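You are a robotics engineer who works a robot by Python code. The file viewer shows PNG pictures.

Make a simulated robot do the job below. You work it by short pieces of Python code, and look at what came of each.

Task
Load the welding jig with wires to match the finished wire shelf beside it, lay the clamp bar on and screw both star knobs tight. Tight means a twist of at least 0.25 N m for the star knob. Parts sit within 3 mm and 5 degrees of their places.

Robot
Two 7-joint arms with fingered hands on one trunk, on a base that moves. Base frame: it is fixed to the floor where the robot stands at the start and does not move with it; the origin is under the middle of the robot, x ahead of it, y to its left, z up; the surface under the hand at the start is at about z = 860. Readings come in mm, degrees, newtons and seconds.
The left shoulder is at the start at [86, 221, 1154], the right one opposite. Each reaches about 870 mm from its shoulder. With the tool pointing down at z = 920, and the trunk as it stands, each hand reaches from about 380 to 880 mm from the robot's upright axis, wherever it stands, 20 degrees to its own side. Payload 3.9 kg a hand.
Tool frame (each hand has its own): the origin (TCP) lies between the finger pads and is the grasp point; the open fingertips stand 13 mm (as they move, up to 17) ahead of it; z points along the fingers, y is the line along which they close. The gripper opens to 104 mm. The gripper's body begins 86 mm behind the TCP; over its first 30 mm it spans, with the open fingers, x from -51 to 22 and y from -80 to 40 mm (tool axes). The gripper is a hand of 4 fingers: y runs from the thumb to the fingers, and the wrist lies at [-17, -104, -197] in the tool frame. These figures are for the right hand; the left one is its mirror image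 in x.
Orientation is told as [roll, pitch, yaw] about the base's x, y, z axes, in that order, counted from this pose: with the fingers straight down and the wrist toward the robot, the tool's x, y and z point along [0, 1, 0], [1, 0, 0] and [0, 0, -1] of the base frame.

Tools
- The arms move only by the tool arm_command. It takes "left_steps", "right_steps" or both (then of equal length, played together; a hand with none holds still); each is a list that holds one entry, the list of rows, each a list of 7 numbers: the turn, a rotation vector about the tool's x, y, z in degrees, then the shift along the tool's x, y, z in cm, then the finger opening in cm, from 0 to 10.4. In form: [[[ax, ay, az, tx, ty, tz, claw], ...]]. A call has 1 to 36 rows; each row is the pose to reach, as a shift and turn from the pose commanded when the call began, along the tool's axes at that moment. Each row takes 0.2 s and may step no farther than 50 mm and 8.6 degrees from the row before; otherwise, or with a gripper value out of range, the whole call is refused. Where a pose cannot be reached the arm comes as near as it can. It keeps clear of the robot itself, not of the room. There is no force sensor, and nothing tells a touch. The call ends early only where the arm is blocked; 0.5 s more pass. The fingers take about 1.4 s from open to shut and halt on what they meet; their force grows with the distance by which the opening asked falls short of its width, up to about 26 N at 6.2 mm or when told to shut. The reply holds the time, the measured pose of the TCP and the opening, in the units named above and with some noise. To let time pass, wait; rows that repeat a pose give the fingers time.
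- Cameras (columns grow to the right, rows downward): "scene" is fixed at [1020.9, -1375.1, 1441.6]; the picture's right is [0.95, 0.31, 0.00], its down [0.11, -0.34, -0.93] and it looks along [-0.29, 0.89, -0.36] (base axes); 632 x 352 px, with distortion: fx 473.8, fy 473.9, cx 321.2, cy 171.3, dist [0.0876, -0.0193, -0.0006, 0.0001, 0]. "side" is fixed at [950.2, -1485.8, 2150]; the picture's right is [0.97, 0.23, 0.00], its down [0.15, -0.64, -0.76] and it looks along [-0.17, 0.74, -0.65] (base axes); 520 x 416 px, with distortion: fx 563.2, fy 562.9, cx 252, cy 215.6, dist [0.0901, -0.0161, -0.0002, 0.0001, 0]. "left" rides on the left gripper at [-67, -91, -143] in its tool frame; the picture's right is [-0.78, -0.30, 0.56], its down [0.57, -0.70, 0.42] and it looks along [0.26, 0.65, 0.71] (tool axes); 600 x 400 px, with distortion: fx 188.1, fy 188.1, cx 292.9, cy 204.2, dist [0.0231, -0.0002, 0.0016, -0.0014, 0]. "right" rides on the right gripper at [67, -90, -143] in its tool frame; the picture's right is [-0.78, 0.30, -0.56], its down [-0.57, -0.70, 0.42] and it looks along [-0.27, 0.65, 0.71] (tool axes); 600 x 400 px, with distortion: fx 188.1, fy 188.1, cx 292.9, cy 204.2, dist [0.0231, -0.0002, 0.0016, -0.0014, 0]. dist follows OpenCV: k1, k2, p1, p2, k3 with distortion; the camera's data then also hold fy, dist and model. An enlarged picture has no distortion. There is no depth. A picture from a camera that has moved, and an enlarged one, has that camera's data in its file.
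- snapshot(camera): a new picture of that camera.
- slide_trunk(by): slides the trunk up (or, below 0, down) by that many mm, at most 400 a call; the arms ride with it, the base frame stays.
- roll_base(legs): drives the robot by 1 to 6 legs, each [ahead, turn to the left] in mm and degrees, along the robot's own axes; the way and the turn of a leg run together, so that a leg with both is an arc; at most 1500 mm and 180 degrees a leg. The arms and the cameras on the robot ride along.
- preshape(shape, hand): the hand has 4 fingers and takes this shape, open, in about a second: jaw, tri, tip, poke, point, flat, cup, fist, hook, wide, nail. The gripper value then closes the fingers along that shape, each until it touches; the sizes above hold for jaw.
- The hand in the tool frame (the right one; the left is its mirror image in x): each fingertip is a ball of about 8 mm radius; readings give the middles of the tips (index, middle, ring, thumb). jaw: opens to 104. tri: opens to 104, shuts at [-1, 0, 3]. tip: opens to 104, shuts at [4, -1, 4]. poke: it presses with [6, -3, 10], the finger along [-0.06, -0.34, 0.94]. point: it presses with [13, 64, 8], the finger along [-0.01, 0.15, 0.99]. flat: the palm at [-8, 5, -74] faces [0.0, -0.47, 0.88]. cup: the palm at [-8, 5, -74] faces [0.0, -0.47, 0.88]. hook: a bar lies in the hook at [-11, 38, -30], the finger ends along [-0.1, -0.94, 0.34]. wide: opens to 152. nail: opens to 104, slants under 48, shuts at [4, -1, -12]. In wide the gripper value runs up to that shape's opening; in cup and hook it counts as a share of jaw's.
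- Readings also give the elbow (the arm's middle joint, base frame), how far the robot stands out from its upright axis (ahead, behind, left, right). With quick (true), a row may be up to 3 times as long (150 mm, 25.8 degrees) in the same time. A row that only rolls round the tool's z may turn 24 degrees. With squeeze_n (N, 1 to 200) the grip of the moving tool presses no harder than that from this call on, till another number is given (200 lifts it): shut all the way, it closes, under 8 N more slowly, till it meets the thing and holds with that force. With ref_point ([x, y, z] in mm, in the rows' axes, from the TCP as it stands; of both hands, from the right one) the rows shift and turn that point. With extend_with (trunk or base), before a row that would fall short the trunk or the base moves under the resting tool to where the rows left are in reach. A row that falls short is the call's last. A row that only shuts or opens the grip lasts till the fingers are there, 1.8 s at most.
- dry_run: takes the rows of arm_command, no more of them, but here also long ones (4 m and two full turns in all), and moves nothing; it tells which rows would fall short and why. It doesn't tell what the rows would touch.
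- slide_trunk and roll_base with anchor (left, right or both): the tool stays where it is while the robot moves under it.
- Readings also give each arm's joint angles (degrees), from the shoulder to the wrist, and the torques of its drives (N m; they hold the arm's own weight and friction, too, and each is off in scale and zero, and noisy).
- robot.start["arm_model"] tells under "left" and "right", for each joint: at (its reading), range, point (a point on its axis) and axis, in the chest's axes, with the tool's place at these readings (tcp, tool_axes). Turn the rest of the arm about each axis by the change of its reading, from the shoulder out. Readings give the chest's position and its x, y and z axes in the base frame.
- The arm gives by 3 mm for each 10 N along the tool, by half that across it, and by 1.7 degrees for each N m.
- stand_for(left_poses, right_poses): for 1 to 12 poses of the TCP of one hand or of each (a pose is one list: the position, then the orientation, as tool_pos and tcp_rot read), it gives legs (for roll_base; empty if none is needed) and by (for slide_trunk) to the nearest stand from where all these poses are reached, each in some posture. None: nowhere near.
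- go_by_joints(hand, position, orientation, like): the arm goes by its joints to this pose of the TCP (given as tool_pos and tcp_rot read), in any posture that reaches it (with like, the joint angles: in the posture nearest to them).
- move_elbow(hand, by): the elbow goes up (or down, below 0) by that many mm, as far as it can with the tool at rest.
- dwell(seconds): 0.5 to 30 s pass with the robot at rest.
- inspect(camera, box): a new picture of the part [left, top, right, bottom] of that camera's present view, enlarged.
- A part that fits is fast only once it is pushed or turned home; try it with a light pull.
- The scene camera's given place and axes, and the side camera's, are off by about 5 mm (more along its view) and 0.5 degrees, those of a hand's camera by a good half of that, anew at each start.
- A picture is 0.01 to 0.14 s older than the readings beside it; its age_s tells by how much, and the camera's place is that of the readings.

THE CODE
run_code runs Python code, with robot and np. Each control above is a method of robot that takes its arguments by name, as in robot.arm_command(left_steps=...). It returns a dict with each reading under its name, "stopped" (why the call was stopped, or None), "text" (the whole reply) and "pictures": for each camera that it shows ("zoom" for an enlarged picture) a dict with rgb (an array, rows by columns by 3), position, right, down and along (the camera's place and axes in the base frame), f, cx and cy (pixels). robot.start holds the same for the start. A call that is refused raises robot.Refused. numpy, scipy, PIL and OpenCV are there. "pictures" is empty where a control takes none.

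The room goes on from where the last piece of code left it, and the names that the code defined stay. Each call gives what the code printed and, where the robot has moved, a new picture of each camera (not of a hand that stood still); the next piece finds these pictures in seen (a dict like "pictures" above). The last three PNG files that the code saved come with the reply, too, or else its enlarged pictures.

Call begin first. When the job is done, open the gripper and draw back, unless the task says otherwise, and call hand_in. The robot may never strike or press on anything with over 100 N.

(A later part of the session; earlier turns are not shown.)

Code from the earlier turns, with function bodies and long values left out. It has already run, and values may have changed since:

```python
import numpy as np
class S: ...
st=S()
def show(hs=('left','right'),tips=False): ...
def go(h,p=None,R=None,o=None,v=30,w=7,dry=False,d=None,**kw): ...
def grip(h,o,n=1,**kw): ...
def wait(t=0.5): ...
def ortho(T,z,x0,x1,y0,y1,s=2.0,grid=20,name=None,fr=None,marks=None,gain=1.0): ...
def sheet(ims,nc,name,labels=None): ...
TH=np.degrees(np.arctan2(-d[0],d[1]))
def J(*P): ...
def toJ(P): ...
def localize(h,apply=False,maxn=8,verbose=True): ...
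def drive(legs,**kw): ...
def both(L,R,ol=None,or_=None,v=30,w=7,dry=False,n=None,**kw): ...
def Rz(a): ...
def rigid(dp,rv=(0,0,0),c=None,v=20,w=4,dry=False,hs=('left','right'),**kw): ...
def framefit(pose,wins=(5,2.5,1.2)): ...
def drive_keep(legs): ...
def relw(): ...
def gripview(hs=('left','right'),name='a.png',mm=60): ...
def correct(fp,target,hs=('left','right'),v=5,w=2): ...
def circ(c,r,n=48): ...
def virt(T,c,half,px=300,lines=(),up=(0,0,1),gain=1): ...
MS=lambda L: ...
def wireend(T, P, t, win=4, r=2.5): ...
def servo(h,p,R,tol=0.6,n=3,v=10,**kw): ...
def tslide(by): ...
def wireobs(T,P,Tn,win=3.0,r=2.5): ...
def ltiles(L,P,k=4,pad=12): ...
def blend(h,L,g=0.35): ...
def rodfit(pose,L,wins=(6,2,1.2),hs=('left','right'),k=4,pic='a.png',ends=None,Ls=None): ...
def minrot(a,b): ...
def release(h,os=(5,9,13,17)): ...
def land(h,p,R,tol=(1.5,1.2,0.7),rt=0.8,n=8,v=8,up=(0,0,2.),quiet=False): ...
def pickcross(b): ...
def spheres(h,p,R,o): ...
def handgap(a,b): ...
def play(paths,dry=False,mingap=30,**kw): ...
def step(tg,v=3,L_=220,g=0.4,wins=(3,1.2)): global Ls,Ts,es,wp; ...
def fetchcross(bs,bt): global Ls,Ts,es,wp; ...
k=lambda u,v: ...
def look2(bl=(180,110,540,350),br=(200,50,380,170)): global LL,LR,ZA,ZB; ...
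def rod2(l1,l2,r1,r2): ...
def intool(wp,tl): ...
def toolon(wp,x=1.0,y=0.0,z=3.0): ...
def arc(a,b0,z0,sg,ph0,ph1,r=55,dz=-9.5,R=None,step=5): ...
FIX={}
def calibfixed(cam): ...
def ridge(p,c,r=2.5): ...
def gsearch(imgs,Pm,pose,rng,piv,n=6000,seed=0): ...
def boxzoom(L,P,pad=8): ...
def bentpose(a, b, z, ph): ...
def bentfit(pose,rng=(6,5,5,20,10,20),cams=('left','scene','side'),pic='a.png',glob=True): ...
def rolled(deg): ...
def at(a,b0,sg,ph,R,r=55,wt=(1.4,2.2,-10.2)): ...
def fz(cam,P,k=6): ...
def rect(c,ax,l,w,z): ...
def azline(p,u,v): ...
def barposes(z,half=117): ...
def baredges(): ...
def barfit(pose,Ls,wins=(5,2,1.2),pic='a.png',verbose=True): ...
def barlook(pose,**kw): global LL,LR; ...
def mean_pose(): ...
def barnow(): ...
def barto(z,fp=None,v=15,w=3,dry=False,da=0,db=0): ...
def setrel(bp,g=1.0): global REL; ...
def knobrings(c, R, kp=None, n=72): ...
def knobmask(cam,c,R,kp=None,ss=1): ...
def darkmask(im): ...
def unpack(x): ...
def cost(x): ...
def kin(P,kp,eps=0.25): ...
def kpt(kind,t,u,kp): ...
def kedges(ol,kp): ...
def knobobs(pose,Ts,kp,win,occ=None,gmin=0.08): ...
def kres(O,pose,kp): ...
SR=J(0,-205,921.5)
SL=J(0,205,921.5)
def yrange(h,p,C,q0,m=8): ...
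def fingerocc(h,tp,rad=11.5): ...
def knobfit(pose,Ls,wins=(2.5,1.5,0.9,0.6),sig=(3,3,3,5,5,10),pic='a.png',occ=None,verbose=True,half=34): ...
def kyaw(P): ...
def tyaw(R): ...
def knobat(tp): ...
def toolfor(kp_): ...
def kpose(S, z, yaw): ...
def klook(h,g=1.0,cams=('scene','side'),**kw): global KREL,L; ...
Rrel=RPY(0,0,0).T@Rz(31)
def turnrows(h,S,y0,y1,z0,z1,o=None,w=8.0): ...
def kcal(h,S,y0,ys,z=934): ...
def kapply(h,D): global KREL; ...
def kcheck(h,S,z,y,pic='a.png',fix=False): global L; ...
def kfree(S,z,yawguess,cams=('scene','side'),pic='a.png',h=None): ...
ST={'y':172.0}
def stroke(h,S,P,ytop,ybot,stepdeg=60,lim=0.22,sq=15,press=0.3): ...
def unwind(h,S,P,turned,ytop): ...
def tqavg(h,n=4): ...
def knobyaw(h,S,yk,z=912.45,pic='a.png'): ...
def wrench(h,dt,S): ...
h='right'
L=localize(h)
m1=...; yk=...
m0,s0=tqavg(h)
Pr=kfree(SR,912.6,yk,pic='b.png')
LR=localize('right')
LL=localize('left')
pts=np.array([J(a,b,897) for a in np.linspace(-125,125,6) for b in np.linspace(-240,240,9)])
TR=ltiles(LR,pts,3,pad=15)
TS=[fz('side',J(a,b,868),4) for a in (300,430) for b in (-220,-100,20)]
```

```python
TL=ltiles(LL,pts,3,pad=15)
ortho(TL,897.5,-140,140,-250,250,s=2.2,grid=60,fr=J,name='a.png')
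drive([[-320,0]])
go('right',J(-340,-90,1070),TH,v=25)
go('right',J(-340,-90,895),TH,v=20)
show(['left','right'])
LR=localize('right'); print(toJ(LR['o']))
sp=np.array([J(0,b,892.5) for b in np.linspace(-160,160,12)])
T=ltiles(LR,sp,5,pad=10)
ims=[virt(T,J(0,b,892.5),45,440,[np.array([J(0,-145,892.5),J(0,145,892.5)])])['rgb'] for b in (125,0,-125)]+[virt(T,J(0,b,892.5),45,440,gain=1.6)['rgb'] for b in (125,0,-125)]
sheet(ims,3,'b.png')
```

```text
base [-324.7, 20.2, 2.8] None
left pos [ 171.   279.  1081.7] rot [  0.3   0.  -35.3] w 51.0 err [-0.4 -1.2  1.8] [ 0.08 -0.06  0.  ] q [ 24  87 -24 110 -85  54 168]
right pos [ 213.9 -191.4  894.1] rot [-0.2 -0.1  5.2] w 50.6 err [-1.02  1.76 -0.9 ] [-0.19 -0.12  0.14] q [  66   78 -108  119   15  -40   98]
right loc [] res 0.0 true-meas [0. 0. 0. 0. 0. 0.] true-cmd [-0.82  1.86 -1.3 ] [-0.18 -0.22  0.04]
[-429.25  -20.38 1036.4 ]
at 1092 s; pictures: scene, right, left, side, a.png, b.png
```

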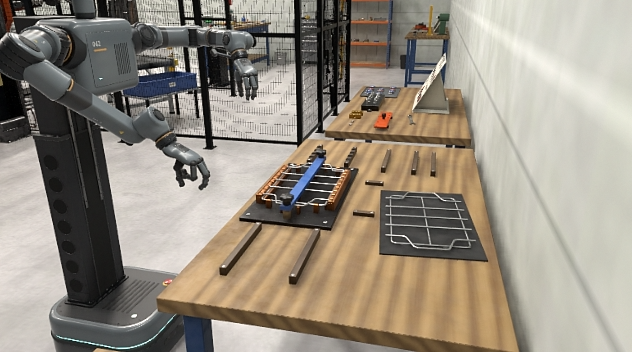

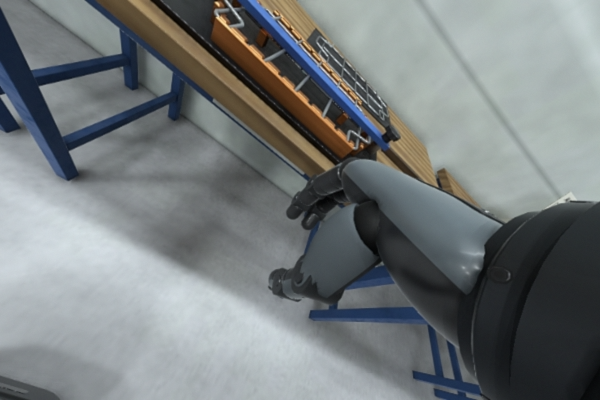

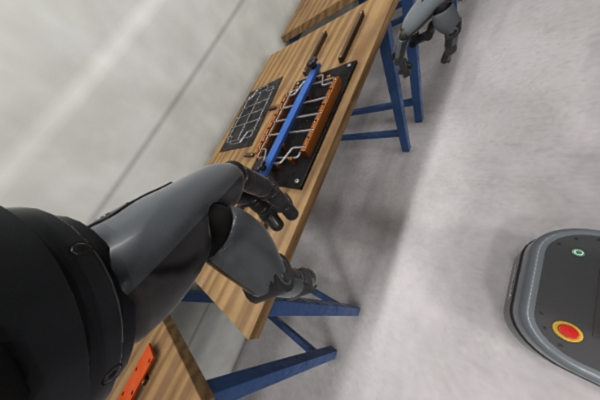

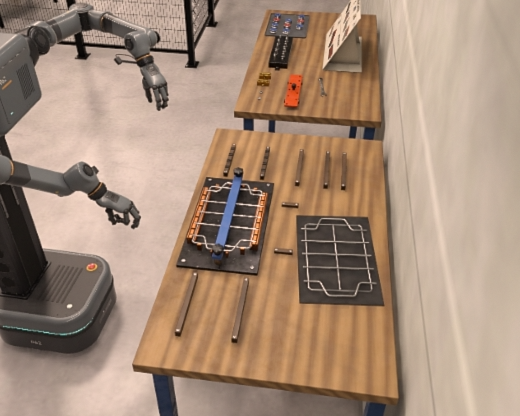

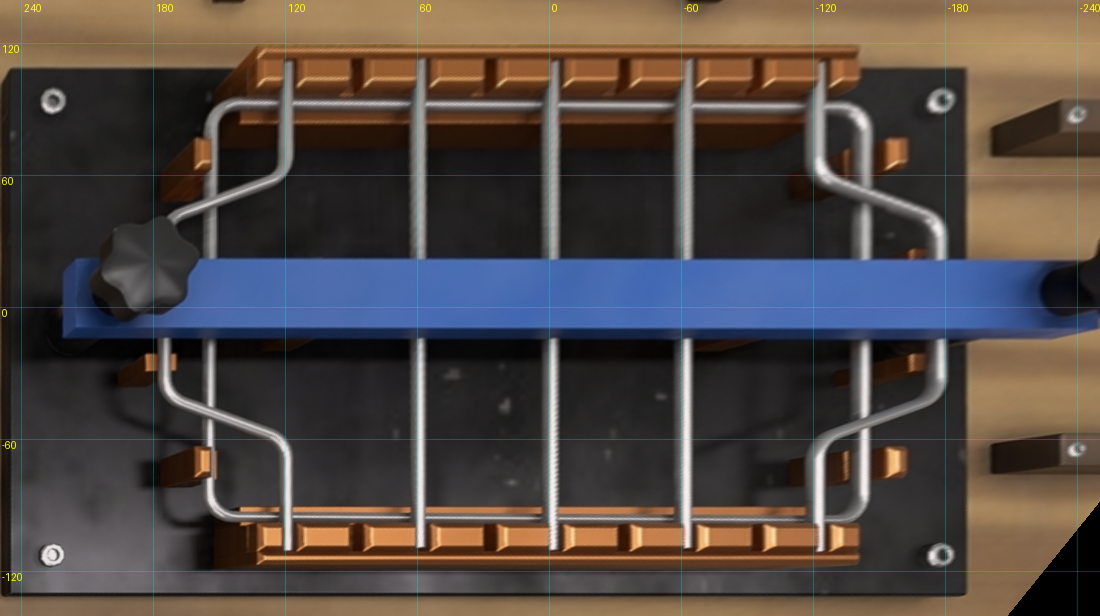

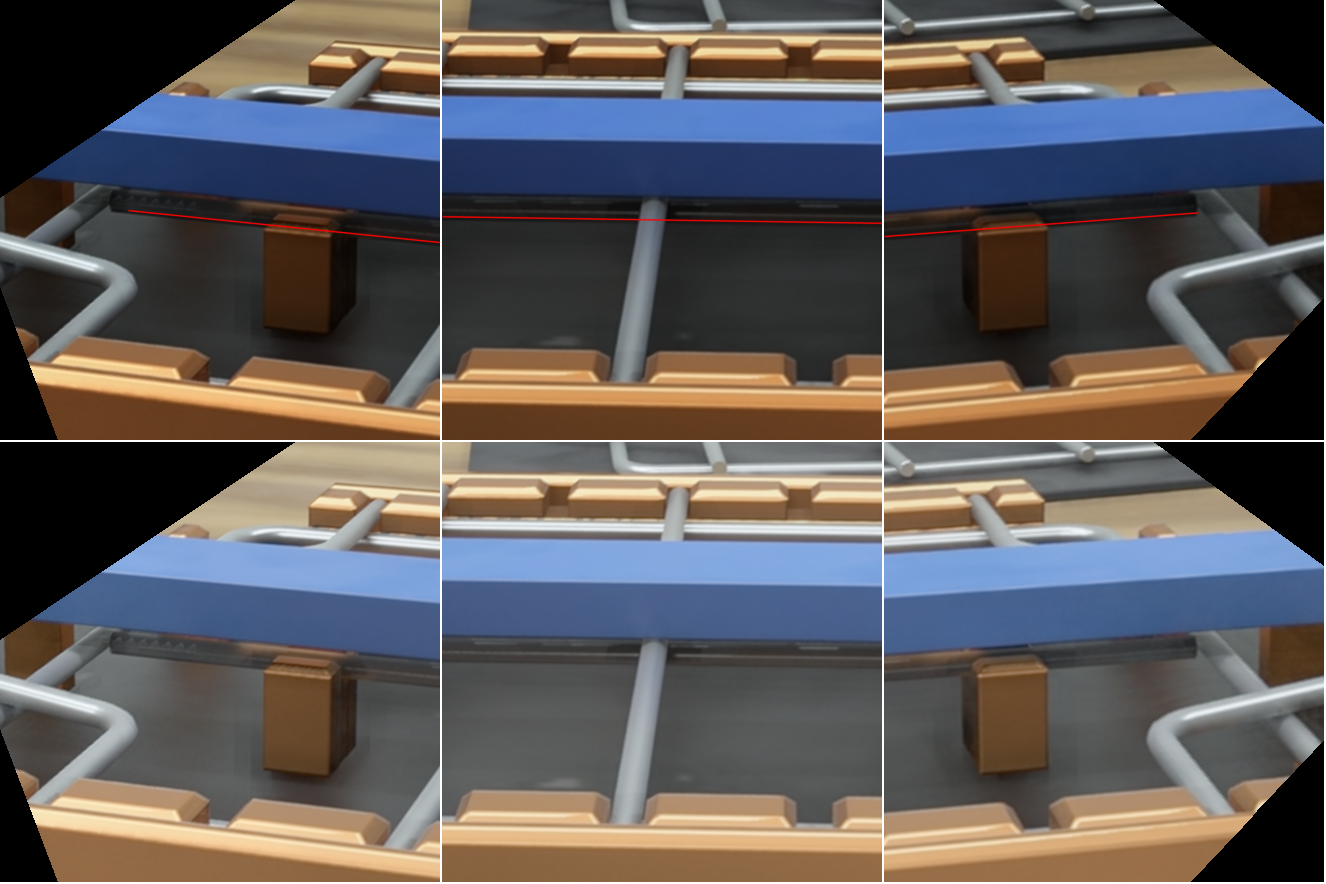

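```python
go('right',J(-340,-200,1020),TH,v=25)
both(None,None,100,100,n=2)
wait(5)
Pl=kfree(SL,912.8,-13,pic=None); Pr=kfree(SR,912.6,94,pic=None)
bp=barfit((J(0,0,912.4),Rz(TH)),[FIX['scene'],FIX['side']],wins=(2,1.2),pic='b.png')
T=[fz('side',J(0,b,900),3) for b in (-120,120)]
sheet([virt(T,J(0,0,900),210,700)['rgb'],virt([fz('scene',J(0,b,900),3) for b in (-120,120)],J(0,0,900),210,700)['rgb']],2,'a.png')
show(['left','right'])
```

```text
knob off [ 0.5 -0.1] z 913.12 yaw -12.8 mod60 47.2
 knob off [ 0.34 -0.56] z 912.66 yaw 94.0 mod60 34.0
bar n 217 inl 165 med 0.23 [ -0.21  -0.59 912.91] [ 0.06  0.13 -0.11] holes [  0.17 204.41 913.13] [  -0.59 -205.59  912.69]
left pos [ 171.   278.9 1081.7] rot [  0.3   0.  -35.3] w 93.6 err [-0.4 -1.3  1.8] [ 0.08 -0.06  0.  ] q [ 24  86 -24 110 -85  53 168]
right pos [ 224.4 -301.2 1018.7] rot [-0.2 -0.2  5.1] w 93.1 err [-0.22  1.53 -1.3 ] [-0.18 -0.22  0.04] q [  82  102 -109  126   46  -33   66]
at 1108 s; pictures: scene, right, left, side, b.png, a.png
```

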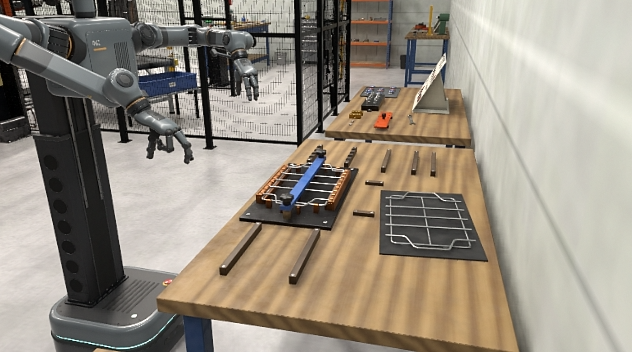

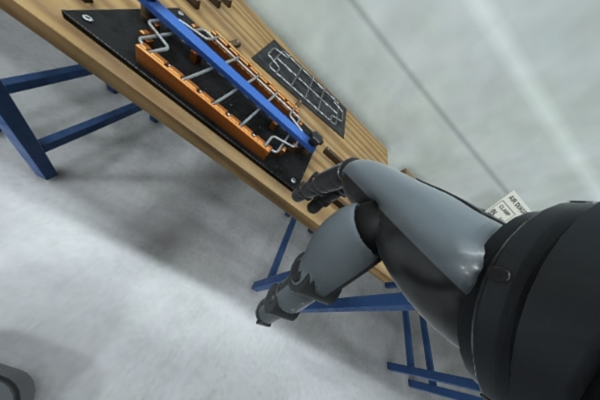

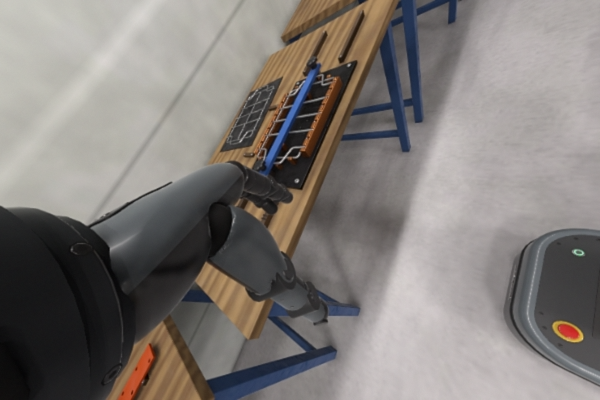

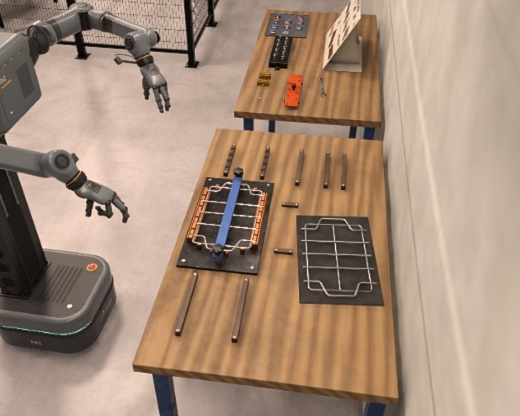

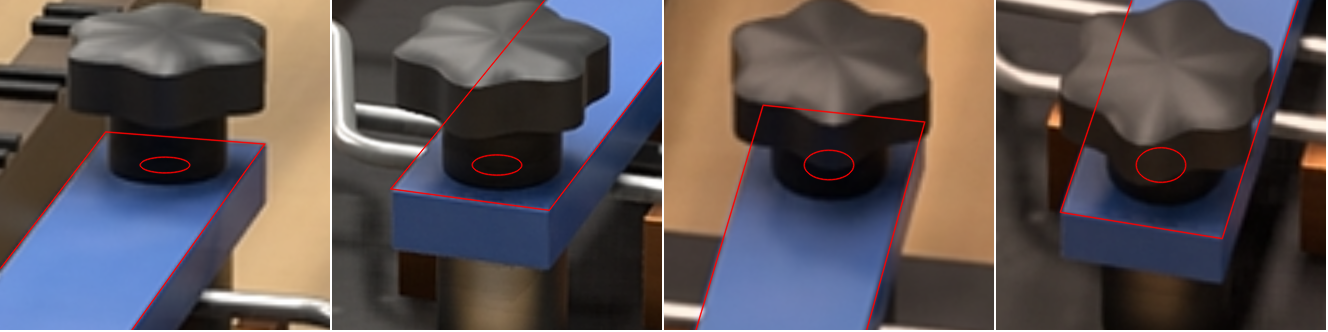

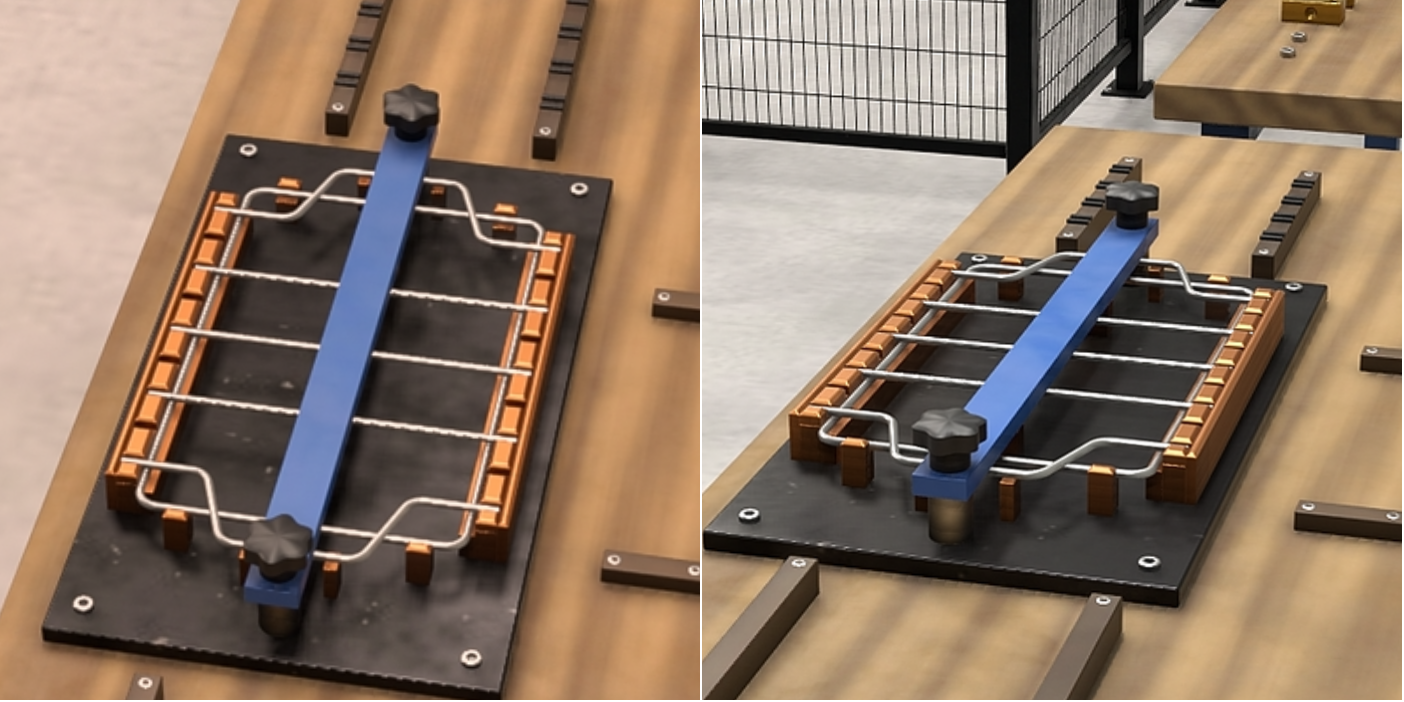

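Request:
hand_in()

```text
Handed in.
```

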